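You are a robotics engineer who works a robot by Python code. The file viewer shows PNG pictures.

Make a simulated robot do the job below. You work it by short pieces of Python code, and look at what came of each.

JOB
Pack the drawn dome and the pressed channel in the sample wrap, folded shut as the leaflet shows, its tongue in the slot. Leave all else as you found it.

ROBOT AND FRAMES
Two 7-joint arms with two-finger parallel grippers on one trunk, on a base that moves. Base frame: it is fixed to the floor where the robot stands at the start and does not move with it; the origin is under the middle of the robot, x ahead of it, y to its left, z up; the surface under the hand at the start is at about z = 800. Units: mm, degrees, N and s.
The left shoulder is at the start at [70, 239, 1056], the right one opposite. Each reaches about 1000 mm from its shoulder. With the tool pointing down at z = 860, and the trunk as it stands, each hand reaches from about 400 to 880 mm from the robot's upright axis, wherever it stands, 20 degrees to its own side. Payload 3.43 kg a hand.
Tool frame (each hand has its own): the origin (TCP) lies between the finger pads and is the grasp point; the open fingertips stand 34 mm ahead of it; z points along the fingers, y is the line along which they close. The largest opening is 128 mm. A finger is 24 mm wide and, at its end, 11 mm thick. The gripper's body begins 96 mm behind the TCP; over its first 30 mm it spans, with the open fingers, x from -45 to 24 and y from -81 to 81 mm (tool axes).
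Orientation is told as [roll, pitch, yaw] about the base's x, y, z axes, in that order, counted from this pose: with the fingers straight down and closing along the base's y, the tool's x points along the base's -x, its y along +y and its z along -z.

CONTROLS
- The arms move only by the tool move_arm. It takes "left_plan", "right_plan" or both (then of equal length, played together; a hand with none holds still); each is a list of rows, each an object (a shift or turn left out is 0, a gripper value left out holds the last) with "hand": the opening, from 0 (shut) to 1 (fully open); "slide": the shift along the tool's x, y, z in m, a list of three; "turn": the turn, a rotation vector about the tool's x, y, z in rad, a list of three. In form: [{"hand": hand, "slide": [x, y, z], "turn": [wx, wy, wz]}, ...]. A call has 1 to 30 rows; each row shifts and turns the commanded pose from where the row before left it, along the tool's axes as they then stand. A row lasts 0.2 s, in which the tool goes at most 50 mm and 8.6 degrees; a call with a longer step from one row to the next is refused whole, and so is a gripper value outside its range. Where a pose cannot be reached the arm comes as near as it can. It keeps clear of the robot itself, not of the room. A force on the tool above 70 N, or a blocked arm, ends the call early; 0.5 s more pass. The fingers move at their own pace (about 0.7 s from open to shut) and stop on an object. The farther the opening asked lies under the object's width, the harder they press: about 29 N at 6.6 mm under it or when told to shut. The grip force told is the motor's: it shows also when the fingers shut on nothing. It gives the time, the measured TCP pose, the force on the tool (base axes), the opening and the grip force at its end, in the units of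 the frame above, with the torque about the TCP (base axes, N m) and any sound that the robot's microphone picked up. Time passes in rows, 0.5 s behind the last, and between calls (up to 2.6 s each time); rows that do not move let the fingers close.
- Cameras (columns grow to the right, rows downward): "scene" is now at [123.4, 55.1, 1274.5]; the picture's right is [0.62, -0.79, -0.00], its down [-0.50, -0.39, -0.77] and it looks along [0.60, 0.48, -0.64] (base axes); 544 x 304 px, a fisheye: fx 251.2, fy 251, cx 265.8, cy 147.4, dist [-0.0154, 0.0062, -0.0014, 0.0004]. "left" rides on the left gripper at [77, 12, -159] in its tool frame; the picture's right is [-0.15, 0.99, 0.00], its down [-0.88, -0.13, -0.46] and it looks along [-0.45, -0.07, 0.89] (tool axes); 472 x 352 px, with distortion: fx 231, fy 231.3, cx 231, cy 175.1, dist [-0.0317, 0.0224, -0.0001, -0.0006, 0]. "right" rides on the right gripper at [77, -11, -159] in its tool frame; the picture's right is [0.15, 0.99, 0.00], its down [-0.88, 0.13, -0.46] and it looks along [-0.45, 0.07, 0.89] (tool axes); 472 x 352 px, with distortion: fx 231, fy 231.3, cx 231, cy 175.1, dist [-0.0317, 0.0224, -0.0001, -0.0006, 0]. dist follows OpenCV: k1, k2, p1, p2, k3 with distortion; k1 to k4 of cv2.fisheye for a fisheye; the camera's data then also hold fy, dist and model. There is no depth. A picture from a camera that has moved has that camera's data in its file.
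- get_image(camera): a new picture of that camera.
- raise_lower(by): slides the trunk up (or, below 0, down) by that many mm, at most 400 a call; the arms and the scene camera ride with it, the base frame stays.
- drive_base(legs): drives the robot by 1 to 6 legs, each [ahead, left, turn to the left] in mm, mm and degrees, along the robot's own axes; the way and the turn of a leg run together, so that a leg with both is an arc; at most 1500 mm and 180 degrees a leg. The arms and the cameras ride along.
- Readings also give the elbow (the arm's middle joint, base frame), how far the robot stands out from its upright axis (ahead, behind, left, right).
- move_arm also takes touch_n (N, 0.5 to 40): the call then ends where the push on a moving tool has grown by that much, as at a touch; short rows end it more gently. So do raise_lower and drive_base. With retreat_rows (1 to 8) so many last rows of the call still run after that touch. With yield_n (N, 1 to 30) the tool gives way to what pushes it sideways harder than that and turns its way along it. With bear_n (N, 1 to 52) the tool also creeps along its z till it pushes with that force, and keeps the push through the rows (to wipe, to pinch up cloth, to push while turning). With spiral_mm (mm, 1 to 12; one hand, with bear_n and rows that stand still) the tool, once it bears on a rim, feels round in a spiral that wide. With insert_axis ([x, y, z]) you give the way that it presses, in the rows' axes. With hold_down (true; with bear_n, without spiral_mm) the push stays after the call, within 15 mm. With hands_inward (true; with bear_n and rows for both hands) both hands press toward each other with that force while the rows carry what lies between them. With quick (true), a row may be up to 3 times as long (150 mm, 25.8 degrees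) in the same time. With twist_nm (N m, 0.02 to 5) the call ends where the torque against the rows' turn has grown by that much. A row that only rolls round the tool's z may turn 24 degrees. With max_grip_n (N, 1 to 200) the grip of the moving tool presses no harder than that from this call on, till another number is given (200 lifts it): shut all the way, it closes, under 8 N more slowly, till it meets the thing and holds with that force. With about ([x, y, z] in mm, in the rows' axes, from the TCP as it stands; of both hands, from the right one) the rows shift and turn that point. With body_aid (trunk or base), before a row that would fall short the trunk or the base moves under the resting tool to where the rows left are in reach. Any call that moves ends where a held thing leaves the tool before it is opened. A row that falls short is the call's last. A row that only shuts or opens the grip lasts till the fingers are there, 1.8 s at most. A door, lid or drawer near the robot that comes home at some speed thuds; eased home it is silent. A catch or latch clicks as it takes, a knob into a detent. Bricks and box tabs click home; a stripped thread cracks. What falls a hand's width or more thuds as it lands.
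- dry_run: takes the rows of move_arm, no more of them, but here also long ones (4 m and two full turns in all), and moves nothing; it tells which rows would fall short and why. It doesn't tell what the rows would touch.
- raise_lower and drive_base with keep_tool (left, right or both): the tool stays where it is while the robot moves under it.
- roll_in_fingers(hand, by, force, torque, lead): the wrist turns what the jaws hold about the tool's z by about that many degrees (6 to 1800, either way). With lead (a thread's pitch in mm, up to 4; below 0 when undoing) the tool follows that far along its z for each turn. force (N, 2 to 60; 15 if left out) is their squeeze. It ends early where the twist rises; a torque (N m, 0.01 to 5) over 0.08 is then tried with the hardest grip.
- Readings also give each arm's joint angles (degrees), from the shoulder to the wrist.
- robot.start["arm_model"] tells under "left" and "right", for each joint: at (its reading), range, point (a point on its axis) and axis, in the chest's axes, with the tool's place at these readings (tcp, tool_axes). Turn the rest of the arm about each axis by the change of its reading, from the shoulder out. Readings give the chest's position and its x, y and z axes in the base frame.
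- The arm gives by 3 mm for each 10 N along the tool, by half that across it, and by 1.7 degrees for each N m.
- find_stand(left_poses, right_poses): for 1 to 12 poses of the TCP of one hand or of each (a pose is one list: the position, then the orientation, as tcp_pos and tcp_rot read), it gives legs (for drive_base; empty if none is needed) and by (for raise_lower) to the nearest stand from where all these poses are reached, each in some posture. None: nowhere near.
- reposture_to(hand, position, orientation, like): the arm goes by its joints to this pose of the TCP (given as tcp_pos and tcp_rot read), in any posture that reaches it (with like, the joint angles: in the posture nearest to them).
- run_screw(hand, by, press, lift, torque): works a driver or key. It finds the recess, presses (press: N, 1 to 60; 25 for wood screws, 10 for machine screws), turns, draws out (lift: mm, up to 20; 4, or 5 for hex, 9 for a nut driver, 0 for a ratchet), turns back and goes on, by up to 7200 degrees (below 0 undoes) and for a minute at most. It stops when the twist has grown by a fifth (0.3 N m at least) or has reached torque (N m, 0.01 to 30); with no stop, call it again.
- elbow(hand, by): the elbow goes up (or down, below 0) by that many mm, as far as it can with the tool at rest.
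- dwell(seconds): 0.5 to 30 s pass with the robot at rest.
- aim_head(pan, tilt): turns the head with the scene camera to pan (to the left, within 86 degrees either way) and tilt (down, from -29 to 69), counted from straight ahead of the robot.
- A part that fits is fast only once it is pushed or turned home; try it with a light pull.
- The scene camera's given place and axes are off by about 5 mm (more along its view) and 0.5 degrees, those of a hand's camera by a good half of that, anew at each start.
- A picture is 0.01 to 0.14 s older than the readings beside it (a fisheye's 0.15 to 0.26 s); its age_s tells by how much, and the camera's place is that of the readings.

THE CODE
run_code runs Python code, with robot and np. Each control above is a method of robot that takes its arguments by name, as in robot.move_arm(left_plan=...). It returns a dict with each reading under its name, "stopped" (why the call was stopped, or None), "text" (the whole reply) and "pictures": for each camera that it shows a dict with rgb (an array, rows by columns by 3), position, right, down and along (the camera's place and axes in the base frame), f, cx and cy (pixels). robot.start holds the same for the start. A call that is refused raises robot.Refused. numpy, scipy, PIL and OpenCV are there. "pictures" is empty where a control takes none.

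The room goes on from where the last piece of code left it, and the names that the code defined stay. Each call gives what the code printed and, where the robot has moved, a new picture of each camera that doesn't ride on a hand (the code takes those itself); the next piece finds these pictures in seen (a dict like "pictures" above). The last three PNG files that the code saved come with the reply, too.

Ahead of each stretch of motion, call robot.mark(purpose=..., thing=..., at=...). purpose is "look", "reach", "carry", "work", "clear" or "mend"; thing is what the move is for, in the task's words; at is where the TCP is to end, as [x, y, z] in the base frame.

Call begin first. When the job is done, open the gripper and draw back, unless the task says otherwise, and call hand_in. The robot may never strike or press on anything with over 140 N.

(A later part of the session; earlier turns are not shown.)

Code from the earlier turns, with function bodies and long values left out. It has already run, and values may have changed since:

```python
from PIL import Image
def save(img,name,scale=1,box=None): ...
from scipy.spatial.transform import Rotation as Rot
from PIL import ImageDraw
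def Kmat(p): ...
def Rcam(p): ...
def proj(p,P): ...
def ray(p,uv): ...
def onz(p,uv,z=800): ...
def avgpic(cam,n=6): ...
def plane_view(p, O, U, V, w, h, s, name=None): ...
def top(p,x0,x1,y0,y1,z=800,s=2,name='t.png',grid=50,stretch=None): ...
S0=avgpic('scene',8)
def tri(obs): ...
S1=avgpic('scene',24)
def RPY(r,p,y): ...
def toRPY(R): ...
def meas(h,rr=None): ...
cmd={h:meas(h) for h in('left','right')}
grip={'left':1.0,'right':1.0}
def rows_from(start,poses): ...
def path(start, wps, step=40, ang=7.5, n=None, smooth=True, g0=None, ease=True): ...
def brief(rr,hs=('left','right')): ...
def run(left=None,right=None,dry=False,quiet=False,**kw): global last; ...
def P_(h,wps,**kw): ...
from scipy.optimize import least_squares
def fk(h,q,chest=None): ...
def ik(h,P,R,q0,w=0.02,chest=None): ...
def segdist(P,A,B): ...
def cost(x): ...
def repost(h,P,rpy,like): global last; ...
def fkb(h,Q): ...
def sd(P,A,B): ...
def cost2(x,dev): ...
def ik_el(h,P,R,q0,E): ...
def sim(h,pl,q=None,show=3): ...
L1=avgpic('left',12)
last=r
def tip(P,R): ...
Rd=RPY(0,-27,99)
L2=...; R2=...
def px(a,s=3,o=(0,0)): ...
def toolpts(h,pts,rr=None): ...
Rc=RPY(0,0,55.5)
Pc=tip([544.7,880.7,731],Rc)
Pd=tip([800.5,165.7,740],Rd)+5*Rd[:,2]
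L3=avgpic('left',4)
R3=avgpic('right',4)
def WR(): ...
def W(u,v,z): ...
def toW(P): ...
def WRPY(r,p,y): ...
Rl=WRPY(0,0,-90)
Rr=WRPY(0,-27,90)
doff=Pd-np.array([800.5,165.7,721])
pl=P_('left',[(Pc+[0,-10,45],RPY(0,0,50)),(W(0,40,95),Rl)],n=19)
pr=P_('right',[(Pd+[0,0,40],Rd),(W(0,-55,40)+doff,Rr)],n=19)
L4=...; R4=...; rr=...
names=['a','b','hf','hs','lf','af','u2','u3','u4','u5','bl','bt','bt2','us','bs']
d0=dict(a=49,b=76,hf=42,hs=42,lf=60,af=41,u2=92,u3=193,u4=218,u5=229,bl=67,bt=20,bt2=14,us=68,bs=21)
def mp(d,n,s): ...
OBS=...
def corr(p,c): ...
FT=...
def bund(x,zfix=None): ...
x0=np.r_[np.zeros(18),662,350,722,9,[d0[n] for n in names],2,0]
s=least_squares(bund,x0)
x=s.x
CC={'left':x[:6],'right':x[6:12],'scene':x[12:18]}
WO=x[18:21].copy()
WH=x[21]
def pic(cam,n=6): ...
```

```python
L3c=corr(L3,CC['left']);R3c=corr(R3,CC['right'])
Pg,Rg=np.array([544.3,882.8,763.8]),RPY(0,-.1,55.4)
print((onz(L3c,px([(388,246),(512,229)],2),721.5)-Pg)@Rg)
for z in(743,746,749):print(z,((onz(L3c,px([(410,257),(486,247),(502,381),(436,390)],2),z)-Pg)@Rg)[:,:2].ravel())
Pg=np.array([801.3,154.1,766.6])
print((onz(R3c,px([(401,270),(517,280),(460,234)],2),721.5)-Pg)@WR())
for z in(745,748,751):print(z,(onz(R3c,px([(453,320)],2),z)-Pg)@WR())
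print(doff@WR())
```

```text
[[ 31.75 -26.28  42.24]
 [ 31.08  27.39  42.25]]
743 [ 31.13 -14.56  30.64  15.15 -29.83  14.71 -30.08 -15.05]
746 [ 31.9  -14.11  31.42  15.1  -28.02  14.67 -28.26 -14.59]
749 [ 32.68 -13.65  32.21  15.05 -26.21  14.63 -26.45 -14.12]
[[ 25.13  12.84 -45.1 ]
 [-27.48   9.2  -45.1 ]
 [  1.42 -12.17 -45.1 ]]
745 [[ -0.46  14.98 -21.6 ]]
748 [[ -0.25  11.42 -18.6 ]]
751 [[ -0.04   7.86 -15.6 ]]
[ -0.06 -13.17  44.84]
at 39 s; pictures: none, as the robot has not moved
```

```python
Rl=WRPY(0,0,-90); Rr=WRPY(0,-27,90)
PL=W(0,25,0); PL[2]=765.8; PR=W(0,-34-13.5,0); PR[2]=764.5
PL-=[0,1.4,0]; PR-=[-1.3,1.3,0]
robot.mark(purpose='carry',thing='the pressed channel and the drawn dome',at=list(map(float,PL)))
pl=P_('left',[(PL+[0,0,22],Rl),(PL,Rl)],n=6)
pr=P_('right',[(PR+[0,0,20],Rr),(PR,Rr)],n=6)
rr=run(left=pl,right=pr)
def look(n=4,s=2,box=(230,95,410,225),sc=6):
    global Lp,Rp,Sp
    Lp,Rp,Sp=pic('left',n),pic('right',n),pic('scene',n)
    save(Lp['rgb'],'lh.png',s);save(Rp['rgb'],'rh.png',s);save(Sp['rgb'],'s.png',sc,box)
look()
```

```text
t 40.3 stopped: None
  left [658.2, 377.4, 775.2] [0.2, 0.1, -80.9] F [-2.0, 2.6, 20.8] T [0.08, 0.08, 0.03] w 29.4 28.8 err [-0.47  0.73  9.4 ] q [78.2, 18.0, -79.8, 93.5, 78.8, -97.0, -16.3]
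  right [669.9, 308.0, 769.3] [-0.3, -27.2, 99.1] F [-0.3, -2.0, 6.6] T [0.06, -0.06, -0.02] w 33.3 28.4 err [-1.71  2.78  4.8 ] q [72.6, 32.2, -76.5, 99.7, 87.6, -71.5, -26.3]
  > left joints allow a turn about the tool's z of: [150.0, -190.0]
  > right joints allow a turn about the tool's z of: [200.0, -140.0]
at 40 s; pictures: scene, lh.png, rh.png, s.png
```

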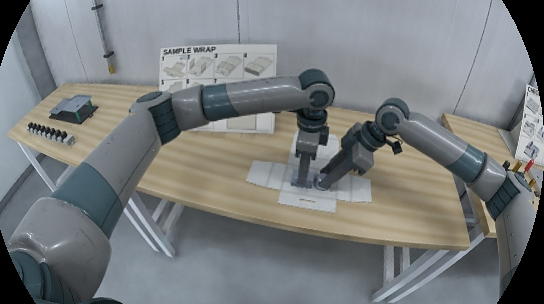

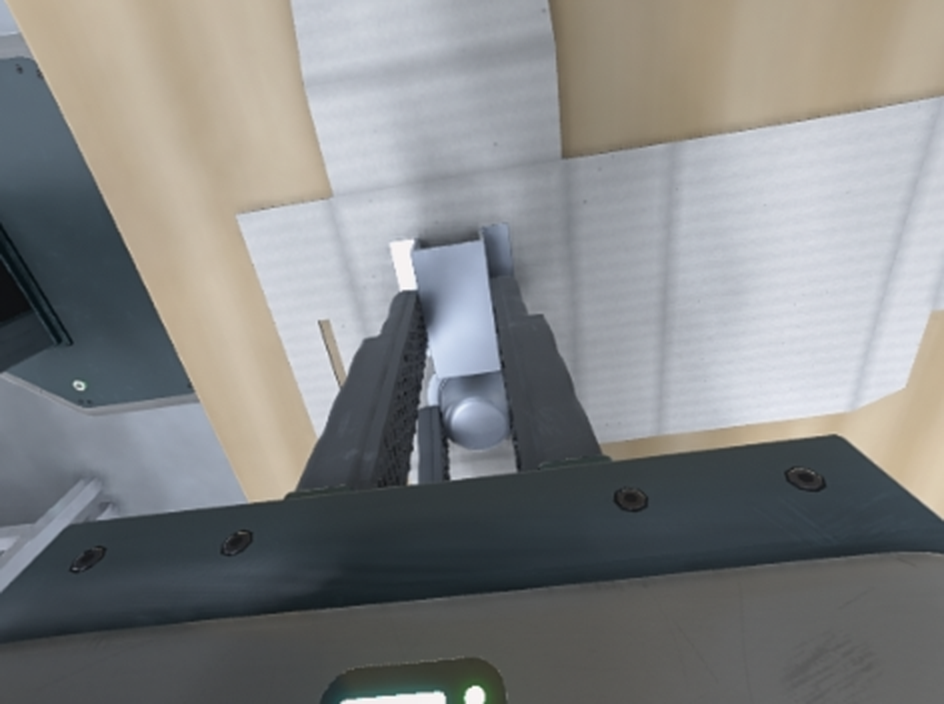

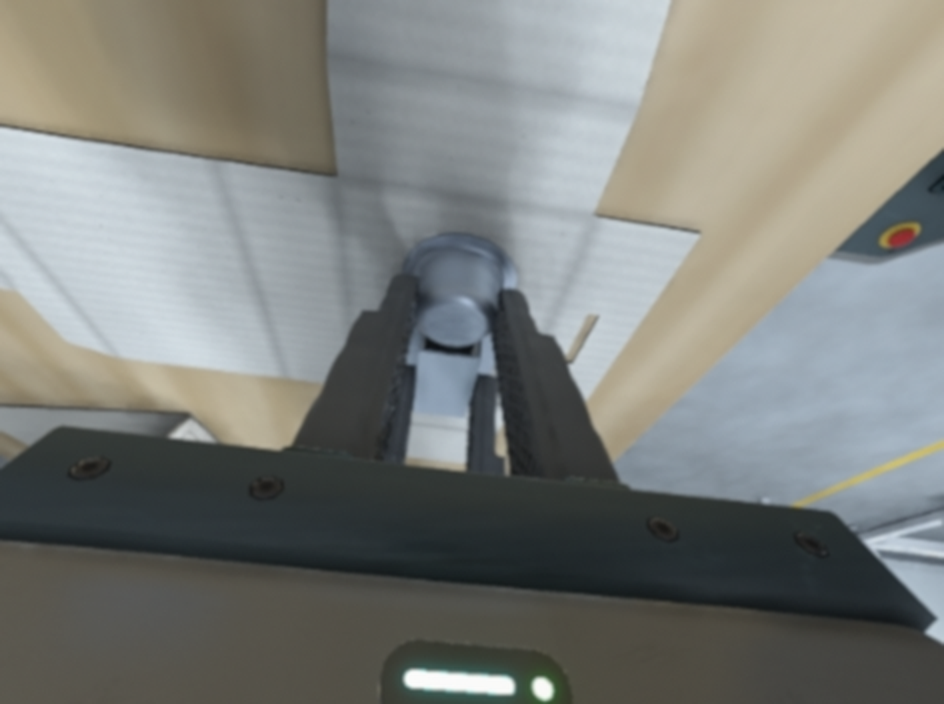

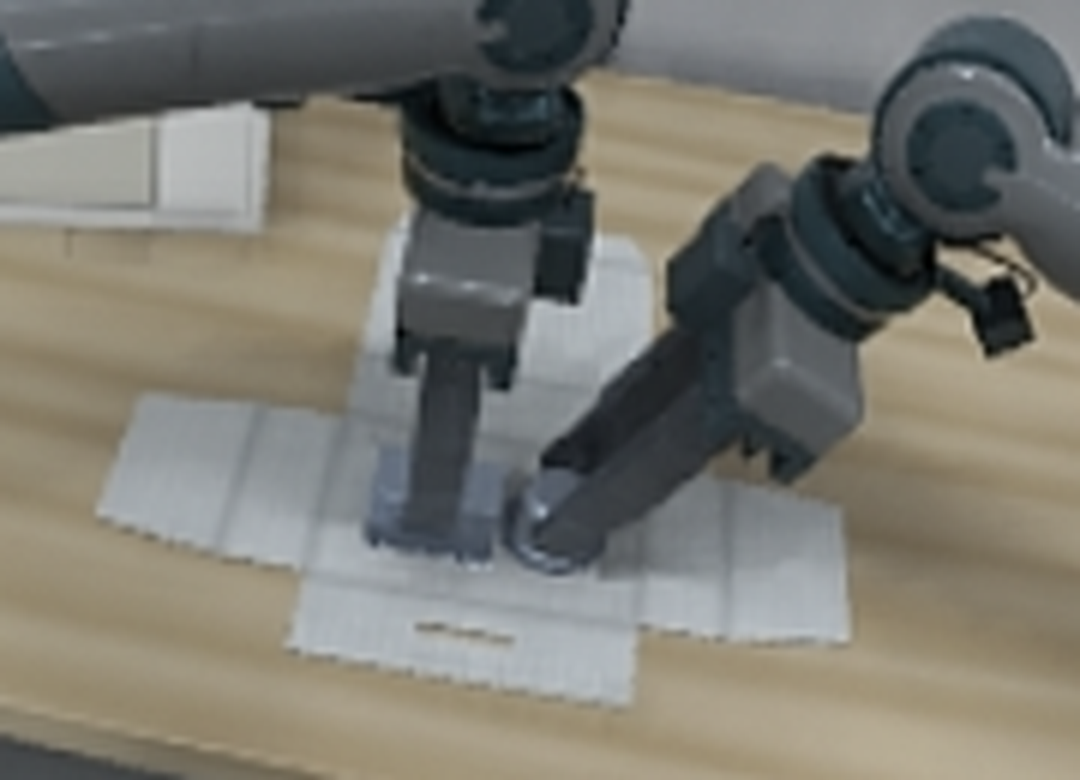

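```python
def Wz(u,v,z):
    P=W(u,v,0);P[2]=z;return P
Pw=Wz(0,76+36,759)-[0,1.2,0]
robot.mark(purpose='reach',thing='left side wall of the sample wrap',at=list(map(float,Pw)))
P1=PL+[0,0,9]
pl=[(P1,Rl,.4),(P1+[0,0,1],Rl,.7)]+path((P1,Rl),[(Wz(0,100,775),Rl,.9),(Pw,Rl,.9)],n=5,g0=.9)
pr=[(PR-[0,0,2],Rr,None)]
rr=run(left=pl,right=pr)
rr=run(left=[(Pw-[0,0,k],Rl,None) for k in np.arange(1,9,1.)],touch_n=2.5)
brief(rr,['right'])
look()
```

```text
t 42.4 stopped: None
  left [642.5, 463.1, 759.8] [-0.1, 0.2, -80.9] F [0.5, -0.3, -0.7] T [0.01, 0.01, -0.03] w 114.7 0.1 err [-2.19  0.36  0.8 ] q [76.9, 28.7, -80.1, 99.2, 79.0, -95.4, -21.0]
  right [670.7, 306.5, 768.0] [0.0, -27.6, 99.1] F [-1.3, -1.3, 10.3] T [0.12, 0.16, 0.01] w 33.6 28.7 err [-0.91  1.28  5.5 ] q [72.6, 32.3, -76.3, 99.7, 88.0, -71.5, -26.5]
  > left joints allow a turn about the tool's z of: [150.0, -200.0]
  > right joints allow a turn about the tool's z of: [200.0, -140.0]
t 44.7 stopped: stopped in row 8 (left hand): the force on the tool changed by as much as was asked; the commanded pose now lies on the row's line, as far along as the tool got
  left [644.9, 463.6, 754.2] [-0.1, 0.2, -80.9] F [-0.4, 0.5, 0.3] T [-0.01, -0.01, 0.0] w 114.7 0.1 err [0.21 0.86 3.2 ] q [76.5, 28.7, -80.2, 99.0, 78.6, -95.1, -21.2]
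  > left joints allow a turn about the tool's z of: [150.0, -200.0]
  > stopped in row 8 (left hand): the force on the tool changed by as much as was asked; the commanded pose now lies on the row's line, as far along as the tool got
t 44.7 stopped: stopped in row 8 (left hand): the force on the tool changed by as much as was asked; the commanded pose now lies on the row's line, as far along as the tool got
  right [672.0, 307.6, 769.3] [0.1, -27.6, 99.1] F [-0.6, 1.0, 0.1] T [0.02, -0.01, -0.01] w 33.6 29.0 err [0.39 2.38 6.8 ] q [72.7, 32.3, -76.3, 99.6, 88.0, -71.6, -26.5]
  > left joints allow a turn about the tool's z of: [150.0, -200.0]
  > stopped in row 8 (left hand): the force on the tool changed by as much as was asked; the commanded pose now lies on the row's line, as far along as the tool got
at 45 s; pictures: scene, lh.png, rh.png, s.png
```

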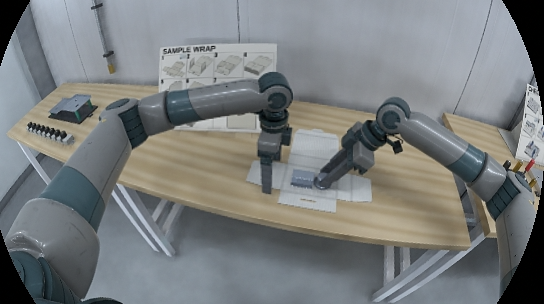

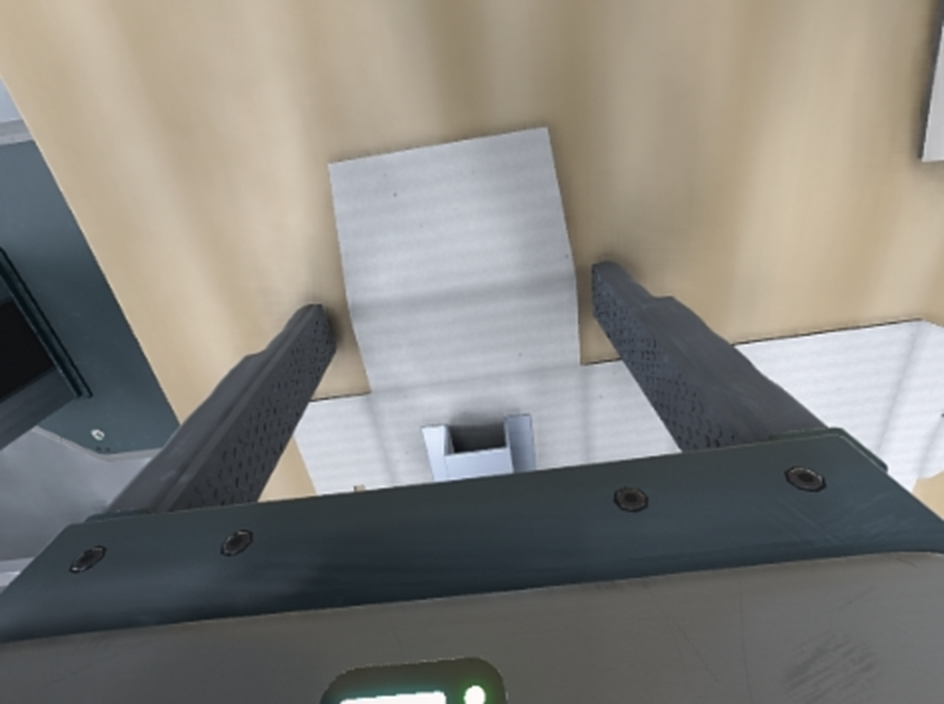

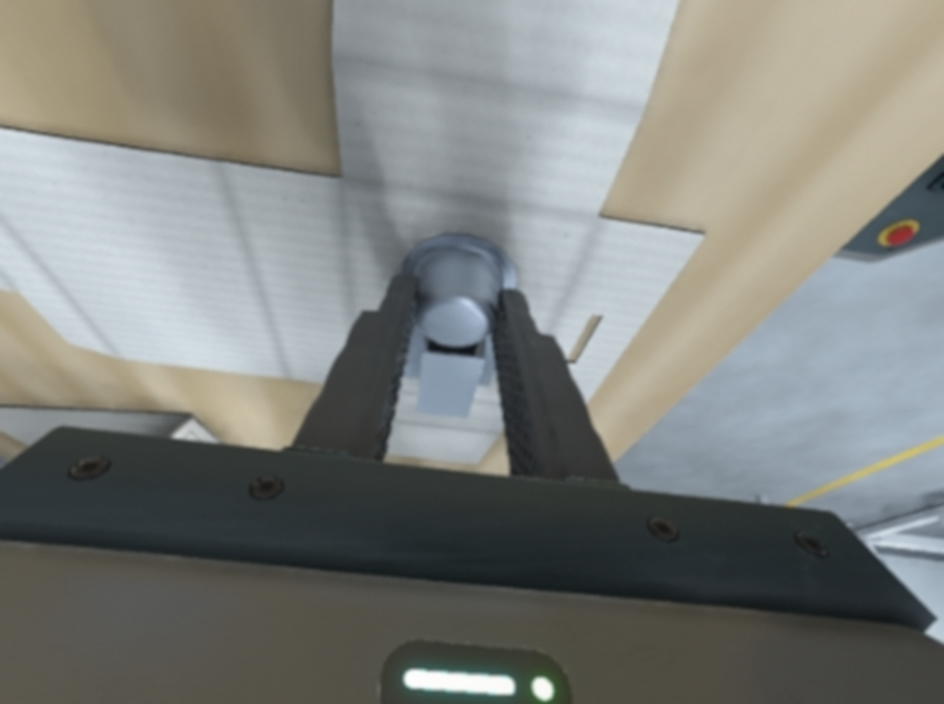

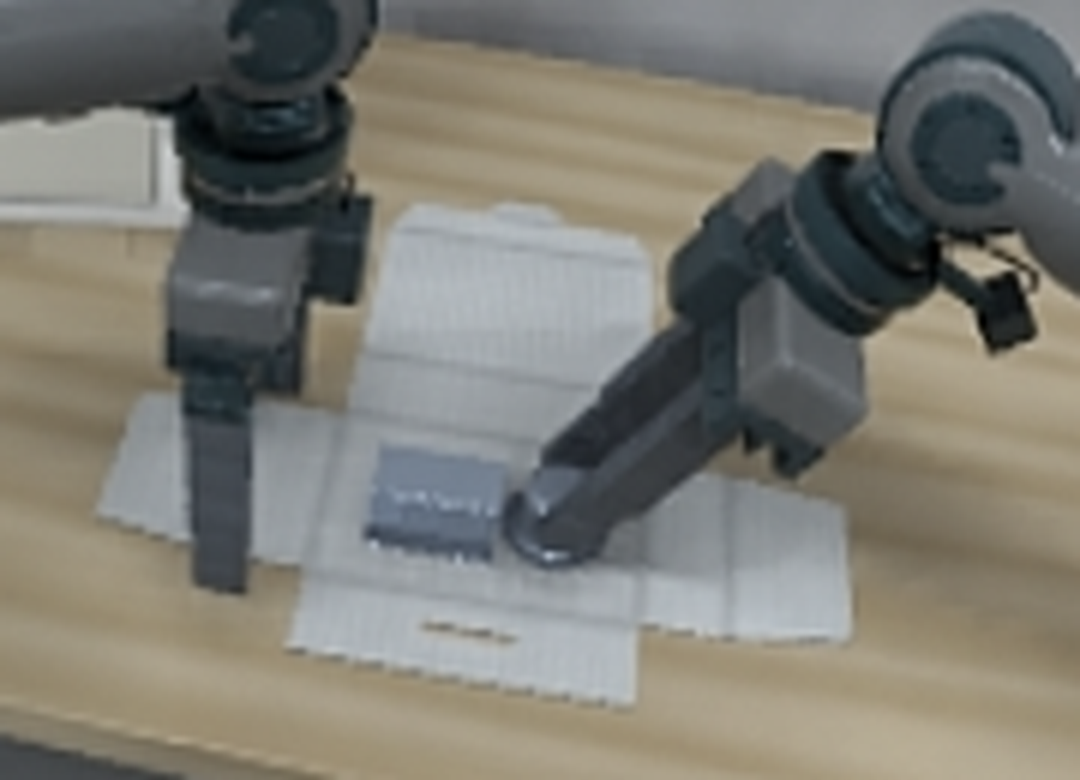

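```python
cmd['right']=meas('right')
robot.mark(purpose='work',thing='left side wall of the sample wrap (fold up)',at=list(map(float,Wz(0,62,783))))
def hold(h,n,rows=2):
    P,R=cmd[h]
    try: return run(**{h:[(P,R,None)]*rows},bear_n=n,hold_down=True,insert_axis=[float(v) for v in R.T@[0,0,-1]])
    except robot.Refused as e:
        print('refused',e); return run(**{h:[(P,R,None)]*rows},bear_n=n,hold_down=True)
rr=hold('right',18)
P0,Rl0=cmd['left']
pl=[(P0-[0,0,.4],Rl0,0.70)]
rr=run(left=pl,max_grip_n=5); brief(rr,['right'])
```

```text
t 45.6 stopped: None
  right [672.1, 307.2, 769.0] [-0.1, -28.1, 99.0] F [-2.4, -1.4, 18.2] T [0.19, 0.18, 0.01] w 33.6 29.1 err [ 0.1 -0.4 -0.3] q [72.2, 32.4, -75.9, 99.3, 88.2, -71.1, -27.2]
  > left_mean force: [0.04, 0.15, -0.12]
  > right_mean force: [-0.94, -0.74, 11.92]
  > right joints allow a turn about the tool's z of: [200.0, -140.0]
t 47.5 stopped: None
  left [643.8, 464.9, 753.2] [0.2, 0.2, -80.7] F [2.6, 1.3, 1.2] T [-0.04, 0.03, 0.01] w 97.8 6.3 err [-1.1  1.3 -0.6] q [76.5, 28.7, -80.3, 98.8, 78.4, -95.0, -21.2]
  > left joints allow a turn about the tool's z of: [150.0, -200.0]
t 47.5 stopped: None
  right [671.6, 307.1, 768.8] [-0.2, -28.3, 99.3] F [-2.6, -0.8, 18.7] T [0.19, 0.16, 0.11] w 33.6 29.3 err [-0.5 -0.1 -0.2] q [72.1, 32.5, -75.9, 99.5, 88.2, -71.1, -27.4]
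  > left joints allow a turn about the tool's z of: [150.0, -200.0]
at 47 s; pictures: scene
```

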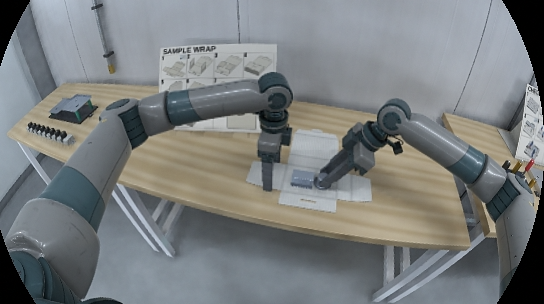

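```python
print(toW(cmd['left'][0]),toW(meas('left')[0]))
def arcL(th,r,u=0.7): return Wz(u,75.3+r*np.cos(np.radians(th)),753.8+r*np.sin(np.radians(th)))
pl=[(arcL(th,r),Rl0,None) for th,r in[(4,36.3),(10,36.2),(18,36),(27,35.6),(36,35.2),(45,34.8),(50,34.5)]]
rr=run(left=pl+[pl[-1]]*2); brief(rr,['right'])
look()
```

```text
[  0.15 111.63  32.13] [ -0.73 113.09  31.53]
t 48.8 stopped: stopped in row 6 (left hand): the held thing left the tool; the commanded pose is now the measured one
  left [644.8, 454.8, 776.0] [-0.2, 0.2, -80.9] F [0.1, 0.2, 0.3] T [0.01, -0.01, 0.01] w 89.5 0.1 err [-2.91  5.08 -4.23] q [78.1, 27.6, -79.2, 98.6, 80.3, -96.8, -20.4]
  > left joints allow a turn about the tool's z of: [150.0, -190.0]
  > stopped in row 6 (left hand): the held thing left the tool; the commanded pose is now the measured one
t 48.8 stopped: stopped in row 6 (left hand): the held thing left the tool; the commanded pose is now the measured one
  right [671.6, 307.1, 768.8] [-0.1, -28.3, 99.3] F [-3.0, -1.5, 16.1] T [0.24, 0.09, 0.07] w 33.6 28.9 err [-0.5 -0.1 -0.2] q [72.2, 32.5, -75.9, 99.5, 88.2, -71.1, -27.3]
  > left joints allow a turn about the tool's z of: [150.0, -190.0]
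  > stopped in row 6 (left hand): the held thing left the tool; the commanded pose is now the measured one
at 49 s; pictures: scene, lh.png, rh.png, s.png
```

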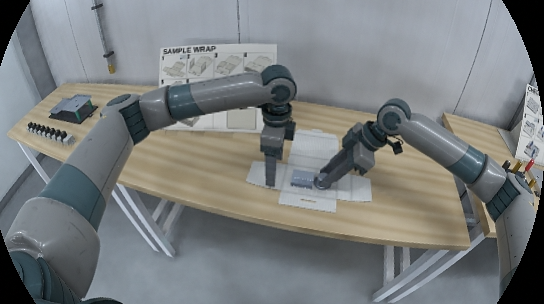

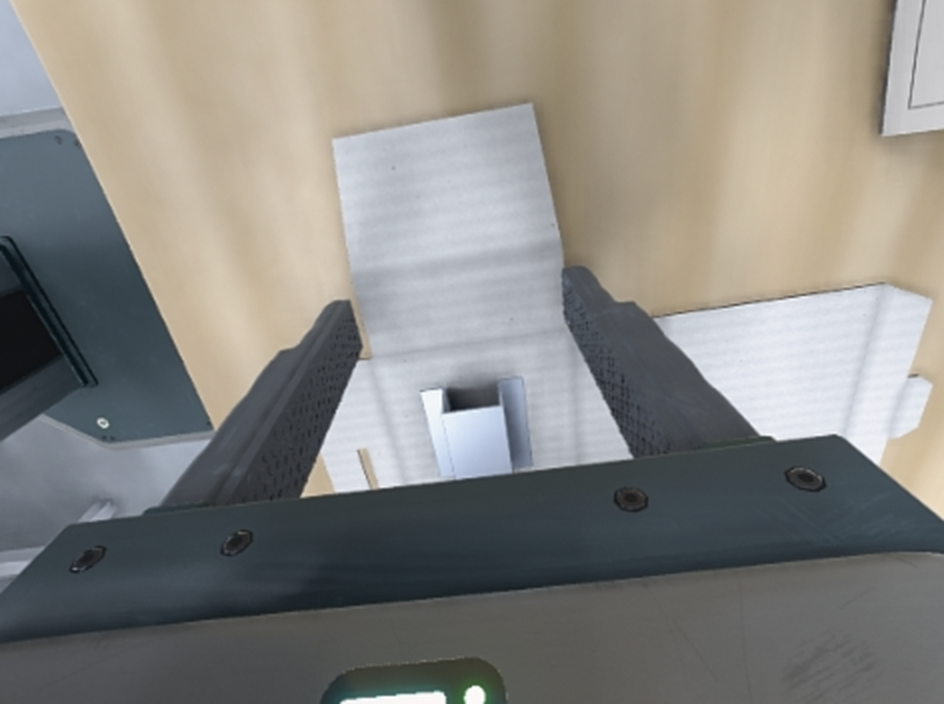

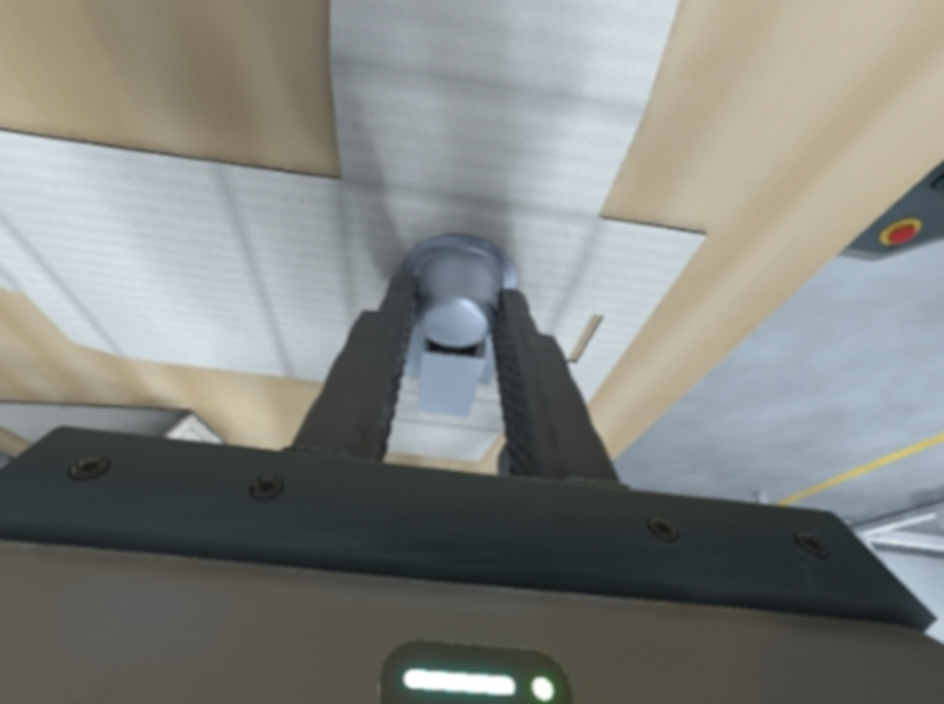

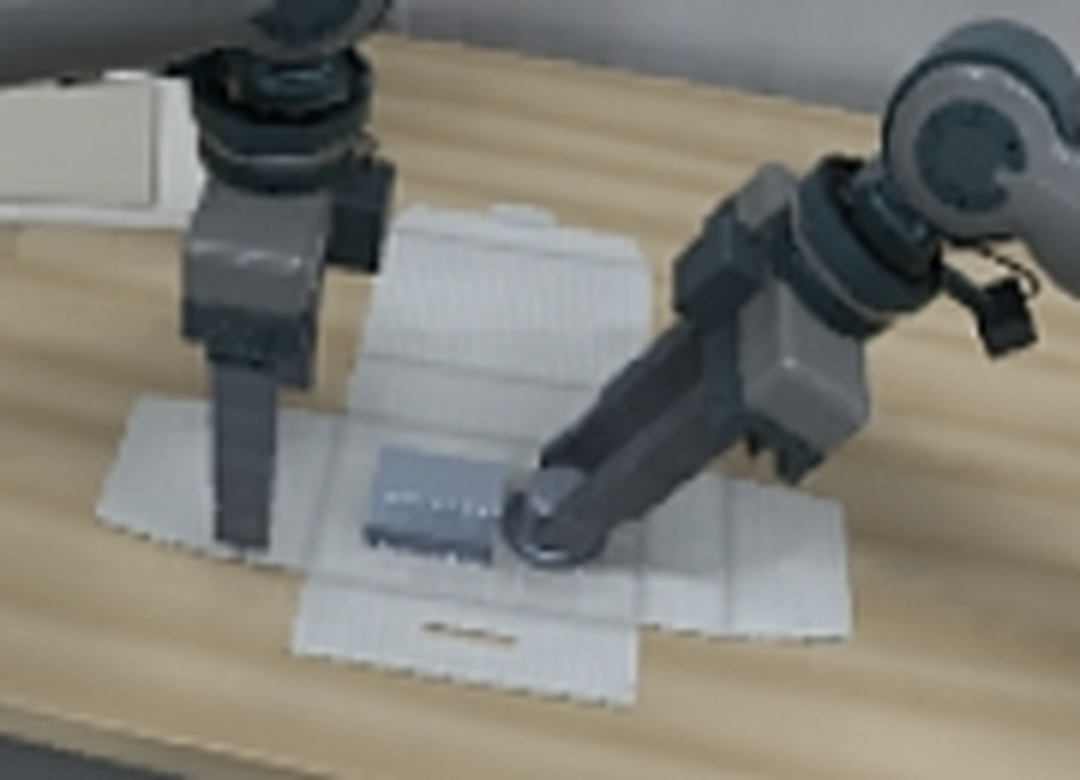

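```python
Lp=pic('left',6)
print(toW(onz(Lp,px([(333,139),(531,103),(371,358),(886,284),(933,299)],2),721.7)))
ZT=720.2
def pinpose(s,v,h,tilt,u=0.0):
    # s=+1 left, -1 right; the pad's inner bottom corner at (u, s*v, ZT+h); hand leans outward by tilt
    R=WRPY(0,-tilt,-90*s); return (Wz(u,s*v,ZT+h)-R@np.array([-12,0,34.]),R)
Pq,Rq=pinpose(1,76+84-.7,-0.6,0,u=0.3)
robot.mark(purpose='mend',thing='left side wall of the sample wrap (grip anew at the flap)',at=list(map(float,Pq)))
grip['left']=.7
pl=P_('left',[(Pq+[0,0,12],Rq,.82),(Pq,Rq,.82)],n=6)+[(Pq,Rq,.82),(Pq,Rq,.55)]
rr=run(left=pl,max_grip_n=5); brief(rr,['right'])
pl=[pinpose(1,76+84-.7-h*h/168,h,t,.3)+(None,) for h,t in[(0.5,0),(2,2),(4,6),(7,12),(10,18),(13,24),(15,27)]]
rr=run(left=pl+[pl[-1]]*3); brief(rr,['right'])
look()
```

```text
[[-43.48 176.28   0.03]
 [ 38.48 177.09   0.03]
 [-52.24  74.26   0.03]
 [199.14  76.48   0.03]
 [223.06  65.15   0.03]]
t 52.2 stopped: None
  left [636.1, 522.8, 753.5] [-0.1, -0.1, -80.9] F [-0.7, -0.2, 1.3] T [0.03, -0.01, 0.0] w 86.4 6.8 err [ 0.64  0.28 -0.1 ] q [75.6, 35.5, -78.9, 100.5, 78.9, -94.7, -26.4]
  > left_mean force: [-0.31, 0.29, 0.72]
  > right_mean force: [-2.2, -1.7, 16.81]
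  > left joints allow a turn about the tool's z of: [140.0, -200.0]
t 52.2 stopped: None
  right [671.2, 307.2, 767.5] [0.0, -28.0, 99.1] F [-1.7, -1.9, 16.9] T [0.19, 0.12, 0.03] w 33.6 29.2 err [-0.9  0.  -1.5] q [72.2, 32.4, -75.9, 99.4, 88.1, -71.1, -27.1]
  > left_mean force: [-0.31, 0.29, 0.72]
  > right_mean force: [-2.2, -1.7, 16.81]
  > left joints allow a turn about the tool's z of: [140.0, -200.0]
t 54.9 stopped: None
  left [632.5, 535.7, 759.9] [0.1, -26.8, -80.9] F [-1.5, 1.0, -1.0] T [0.02, -0.01, 0.02] w 86.2 6.3 err [-0.91  0.56 -0.15] q [65.6, 46.4, -67.0, 100.5, 91.6, -76.9, -41.1]
  > left_mean force: [0.9, 0.83, -0.1]
  > right_mean force: [-1.66, -1.99, 16.5]
  > left joints allow a turn about the tool's z of: [130.0, -210.0]
t 54.9 stopped: None
  right [671.2, 307.3, 767.5] [-0.1, -27.9, 99.2] F [-0.2, -3.1, 16.5] T [0.14, 0.13, 0.07] w 33.6 28.8 err [-0.9  0.1 -1.5] q [72.2, 32.5, -75.9, 99.4, 88.1, -71.2, -27.3]
  > left_mean force: [0.9, 0.83, -0.1]
  > right_mean force: [-1.66, -1.99, 16.5]
  > left joints allow a turn about the tool's z of: [130.0, -210.0]
at 55 s; pictures: scene, lh.png, rh.png, s.png
```

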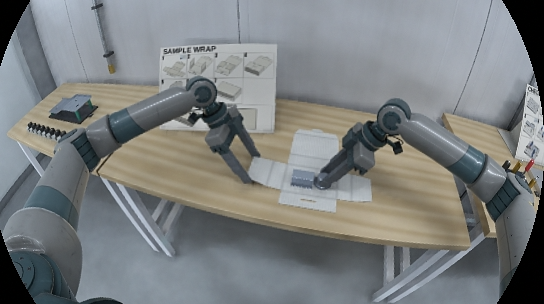

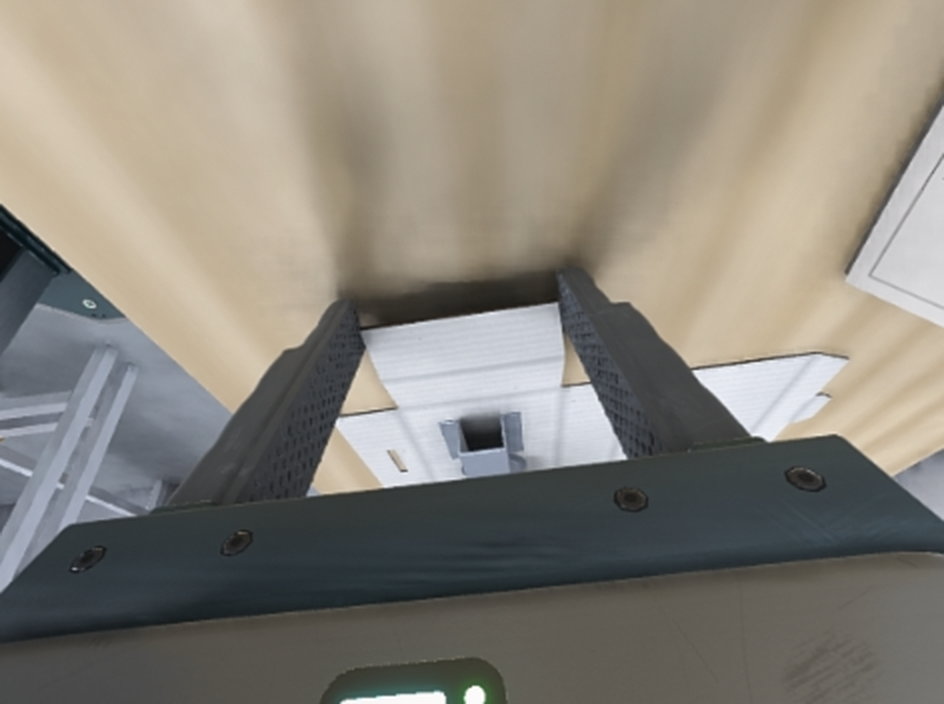

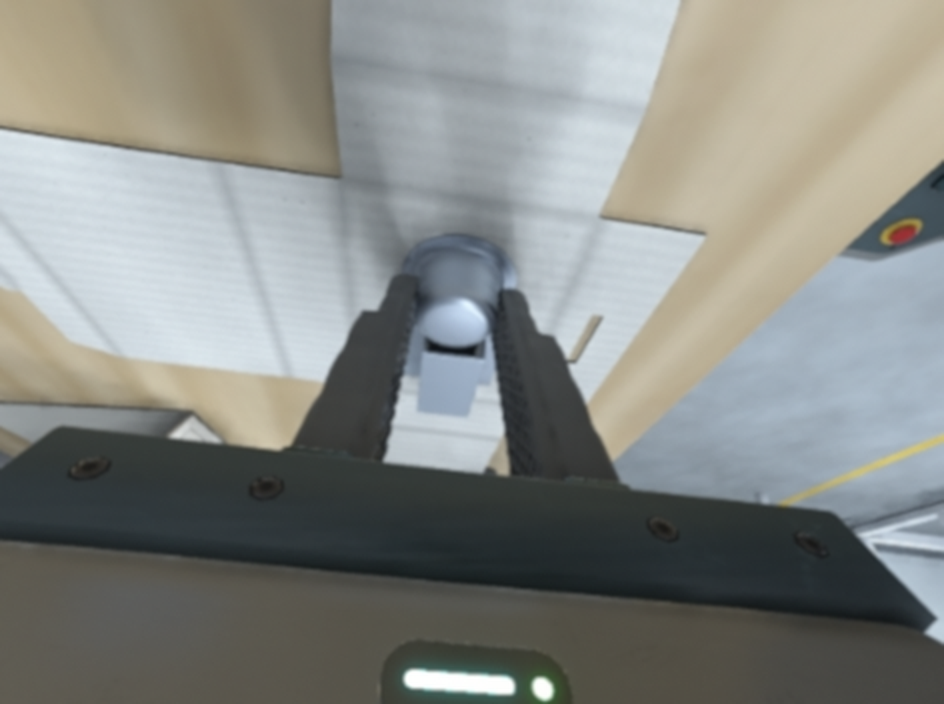

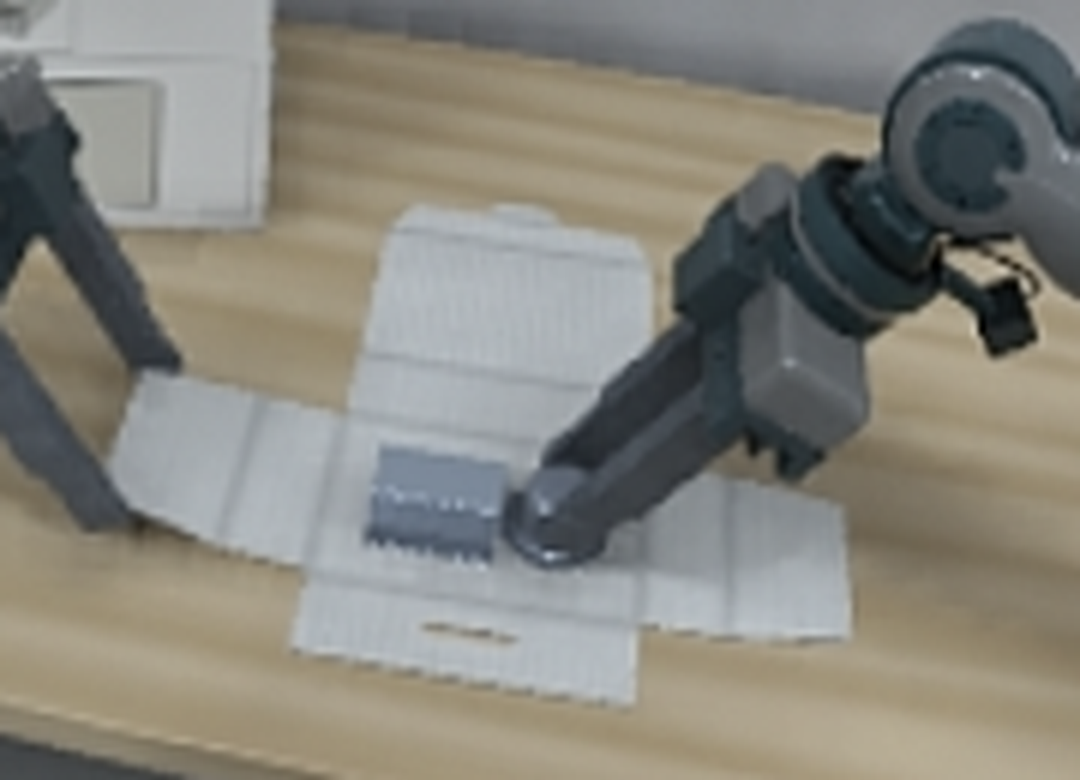

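```python
def arcpin(s,th,r,tilt,u=0.3,vc=75.3): return pinpose(s,vc+r*np.cos(np.radians(th)),0.5+r*np.sin(np.radians(th)),tilt,u)
ths=[14,22,32,42,52,62,72,82,92,101,108,112]
pl=[arcpin(1,th,83.7,np.interp(th,[10,50,112],[27,27,15]))+(None,) for th in ths]
robot.mark(purpose='work',thing='left side wall of the sample wrap (fold up)',at=list(map(float,pl[-1][0])))
rr=run(left=pl+[pl[-1]]*2); brief(rr,['right'])
La,Ra,Sa=pic('left',3),pic('right',3),pic('scene',4)
if not rr['stopped']: rr=run(left=[pl[-1][:2]+(.82,)])
# wire model of the blank
def wrapmodel(A,off=(0,0,0)):
    # A: dict of crease angles; returns panels in base frame
    g=lambda k:np.radians(A.get(k,0)); P={}
    P['base']=[(-52,-76,0),(50.7,-76,0),(50.7,76,0),(-52,76,0)]
    for s,n in((1,'L'),(-1,'R')):
        a=g('w'+n);b=a+g('f'+n); v1=76+42.3*np.cos(a);z1=42.3*np.sin(a);v2=v1+60.2*np.cos(b);z2=z1+60.2*np.sin(b)
        P['w'+n]=[(-49.7,s*76,0),(49.7,s*76,0),(49.7,s*v1,z1),(-49.7,s*v1,z1)]
        P['f'+n]=[(-49.7,s*v1,z1),(49.7,s*v1,z1),(41.2,s*v2,z2),(-41.2,s*v2,z2)]
    a=g('front'); F=lambda r,v:(-52.2-r*np.cos(a),v,r*np.sin(a))
    P['front']=[F(0,-76),F(0,76),F(42.5,76),F(42.5,-76)]; P['slot']=[F(15.8,-21.5),F(15.8,21.5),F(21.4,21.5),F(21.4,-21.5)]
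    u,z,a=50.7,0,0
    for n,l,w0,w1 in(('back',44.8,76,76),('lid',104.6,76,76),('lip',24.6,76,64),('tongue',13.9,20.3,13.8)):
        a+=g(n);u1=u+l*np.cos(a);z1=z+l*np.sin(a); P[n]=[(u,-w0,z),(u,w0,z),(u1,w1,z1),(u1,-w1,z1)];u,z=u1,z1
    Ro=Rot.from_euler('z',off[2],degrees=True).as_matrix()
    return {k:WO+(np.array(v)@Ro.T+[off[0],off[1],0])@WR().T for k,v in P.items()}
def overlay(p,M,name,s=3,box=None):
    im=Image.fromarray(p['rgb']); o=np.zeros(2)
    if box: im=im.crop(box);o=np.array(box[:2])
    im=im.resize((int(im.width*s),int(im.height*s)),Image.LANCZOS);Dr=ImageDraw.Draw(im)
    for k,v in M.items():
        for i in range(len(v)):
            q=(proj(p,v[i]+(v[(i+1)%len(v)]-v[i])*np.linspace(0,1,13)[:,None])-o+.5)*s-.5
            for j,(a,b) in enumerate(q):
                r_=2 if j==0 else .8
                if abs(a)<1e4 and abs(b)<1e4: Dr.ellipse([a-r_,b-r_,a+r_,b+r_],fill=(255,0,0))
    im.save(name)
def fitA(obs,A,free,off=(0,0,0),fitoff=True):
    def f(x):
        B=dict(A);B.update(zip(free,x[3:]));M=wrapmodel(B,x[:3])
        return np.concatenate([(proj(p,[M[l[0]][l[1]] for l in L])-px([l[2:] for l in L],s,o)).ravel() for p,s,o,L in obs]+[(x[:3]-off)*(.05 if fitoff else 50)])
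    s=least_squares(f,np.r_[off,[A[k] for k in free]]); B=dict(A);B.update(zip(free,s.x[3:].round(1).tolist())); print('fit',B,s.x[:3],'rms',np.sqrt(np.mean(s.fun**2)).round(2)); return B,s.x[:3]
look()
im=np.hstack([Sa['rgb'][95:225,250:380],Sp['rgb'][95:225,250:380]]);save(im,'s.png',6)
```

```text
t 57.8 stopped: None
  left [653.7, 416.8, 828.0] [-0.2, -14.9, -80.8] F [1.8, 0.0, 1.8] T [0.06, 0.02, 0.01] w 87.6 5.1 err [ 1.06 -0.15 -0.04] q [78.4, 29.4, -72.6, 99.7, 87.3, -89.2, -21.4]
  > left_mean force: [0.42, 0.21, 1.91]
  > right_mean force: [-0.91, -0.63, 18.52]
  > left joints allow a turn about the tool's z of: [150.0, -190.0]
t 57.8 stopped: None
  right [671.3, 307.2, 767.4] [-0.2, -28.2, 99.1] F [-0.2, -0.2, 18.7] T [0.25, 0.14, -0.03] w 33.6 29.0 err [-0.8  0.  -1.6] q [72.1, 32.5, -75.9, 99.5, 88.0, -71.0, -27.2]
  > left_mean force: [0.42, 0.21, 1.91]
  > right_mean force: [-0.91, -0.63, 18.52]
  > left joints allow a turn about the tool's z of: [150.0, -190.0]
t 58.4 stopped: None
  left [653.1, 416.5, 828.3] [-0.2, -14.9, -80.8] F [0.4, 1.0, -0.2] T [-0.01, -0.04, -0.02] w 105.5 0.1 err [ 0.46 -0.45  0.26] q [78.3, 29.4, -72.7, 99.8, 87.3, -89.2, -21.3]
  > left_mean force: [0.42, 0.04, 0.86]
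  > right_mean force: [-0.35, -0.7, 18.37]
  > left joints allow a turn about the tool's z of: [150.0, -190.0]
at 58 s; pictures: scene, lh.png, rh.png, s.png
```

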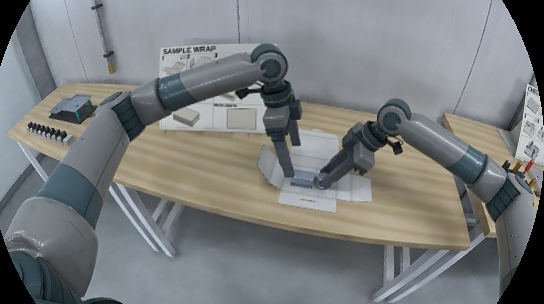

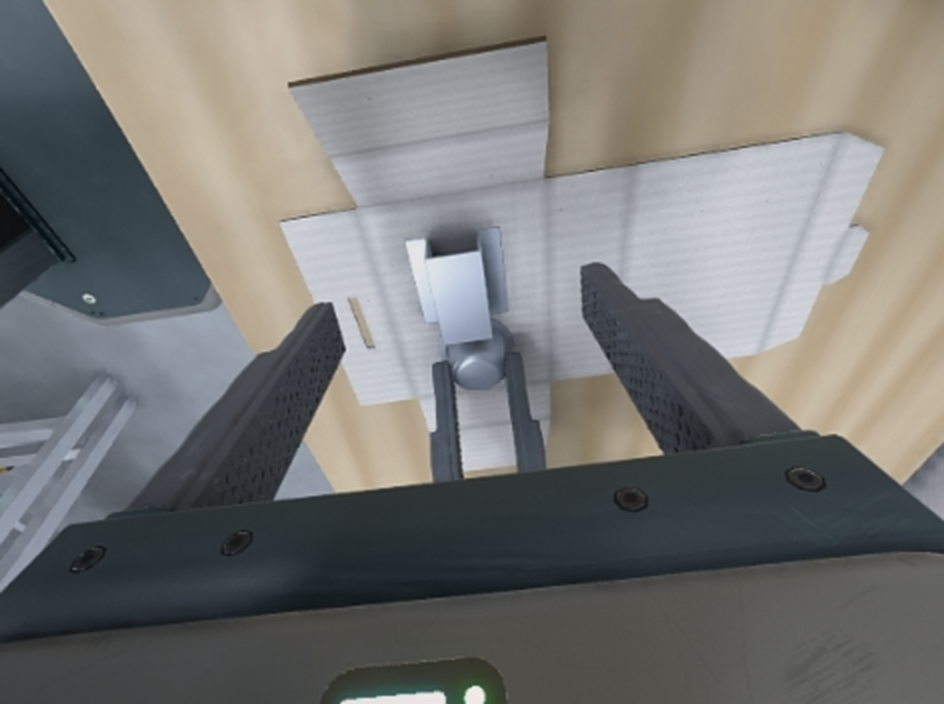

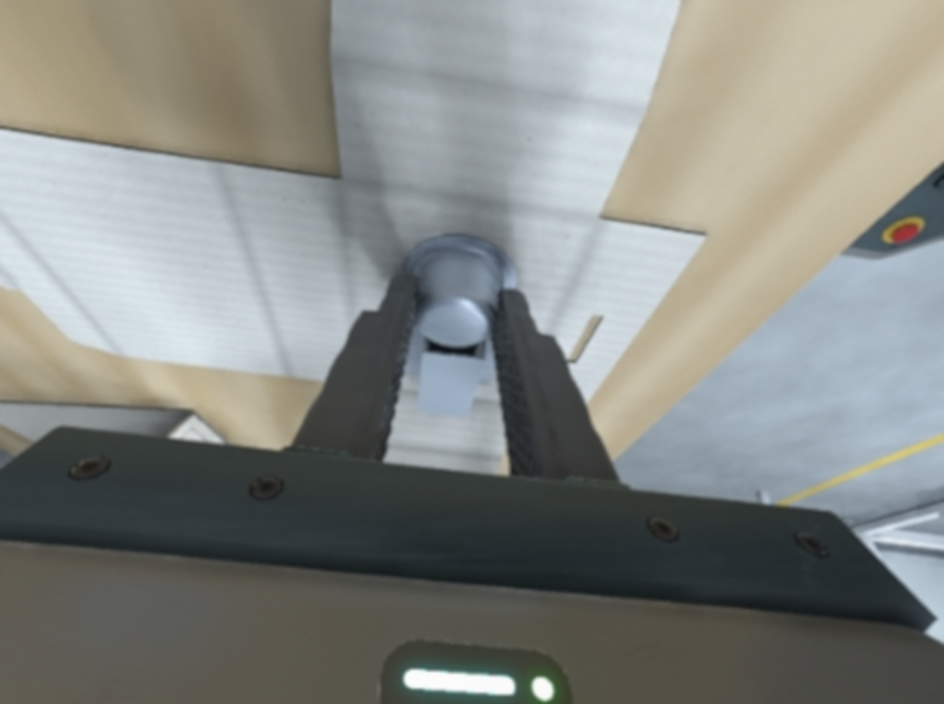

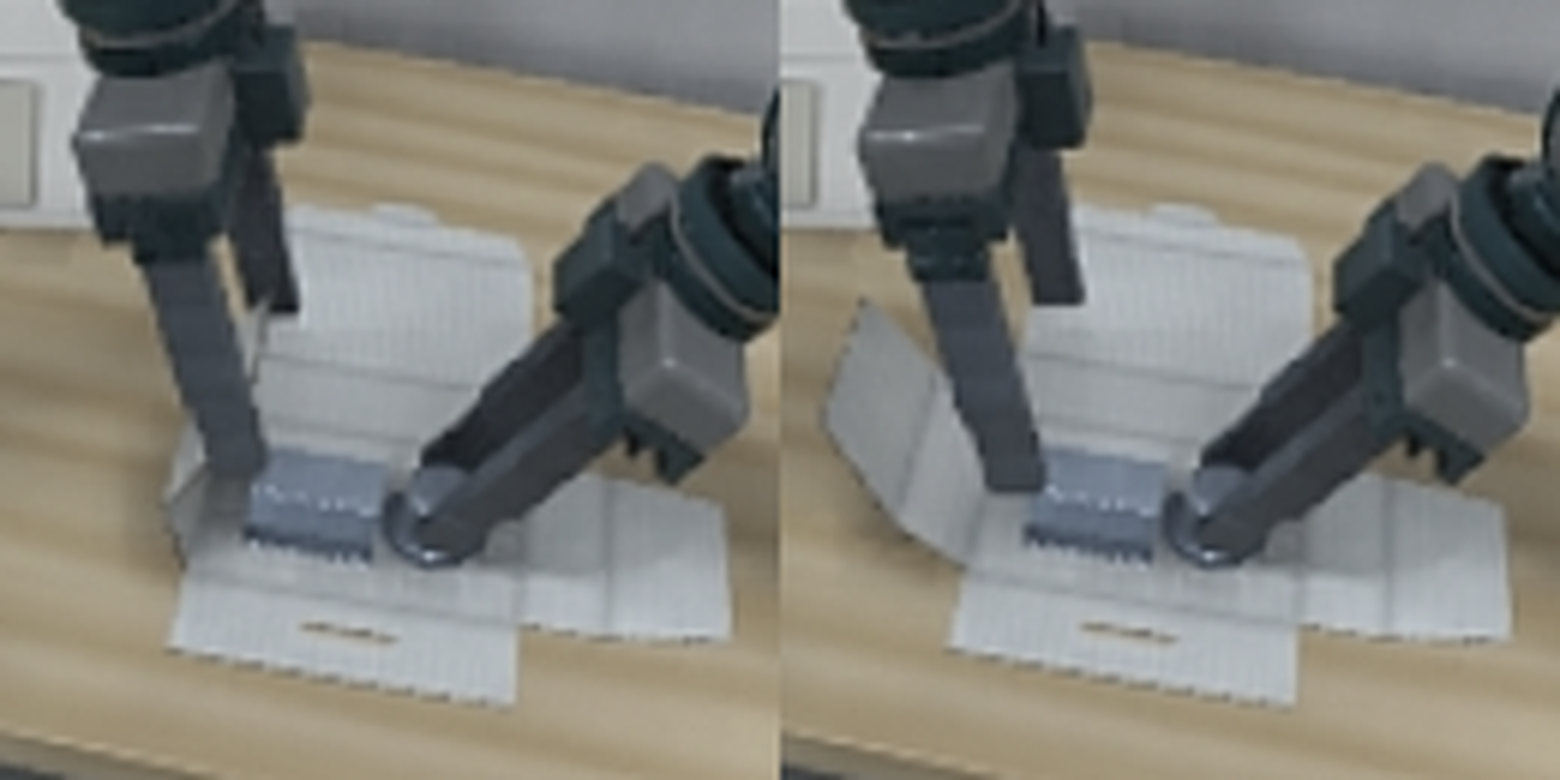

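```python
A,off=fitA([(Lp,2,(0,0),[('fL',3,290,88),('fL',2,546,42),('wL',3,331,158),('wL',2,549,121),('front',2,280,221),('lip',1,843,132),('lip',2,883,149),('lip',3,800,339),('front',3,361,406)]),(Sp,6,(250,95),[('fL',2,862-780,300),('fL',3,822-780,415)])],dict(wL=40,fL=10),['wL','fL'])
save(La['rgb'],'a.png',2.5)
overlay(Sa,wrapmodel(dict(wL=85,fL=50),off),'s.png',10,(250,130,340,215))
overlay(La,wrapmodel(dict(wL=85,fL=50),off),'a.png',3)
```

```text
fit {'wL': 32.2, 'fL': 19.6} [ 0.62 -1.17  0.18] rms 0.6
at 58 s; pictures: s.png, a.png
```

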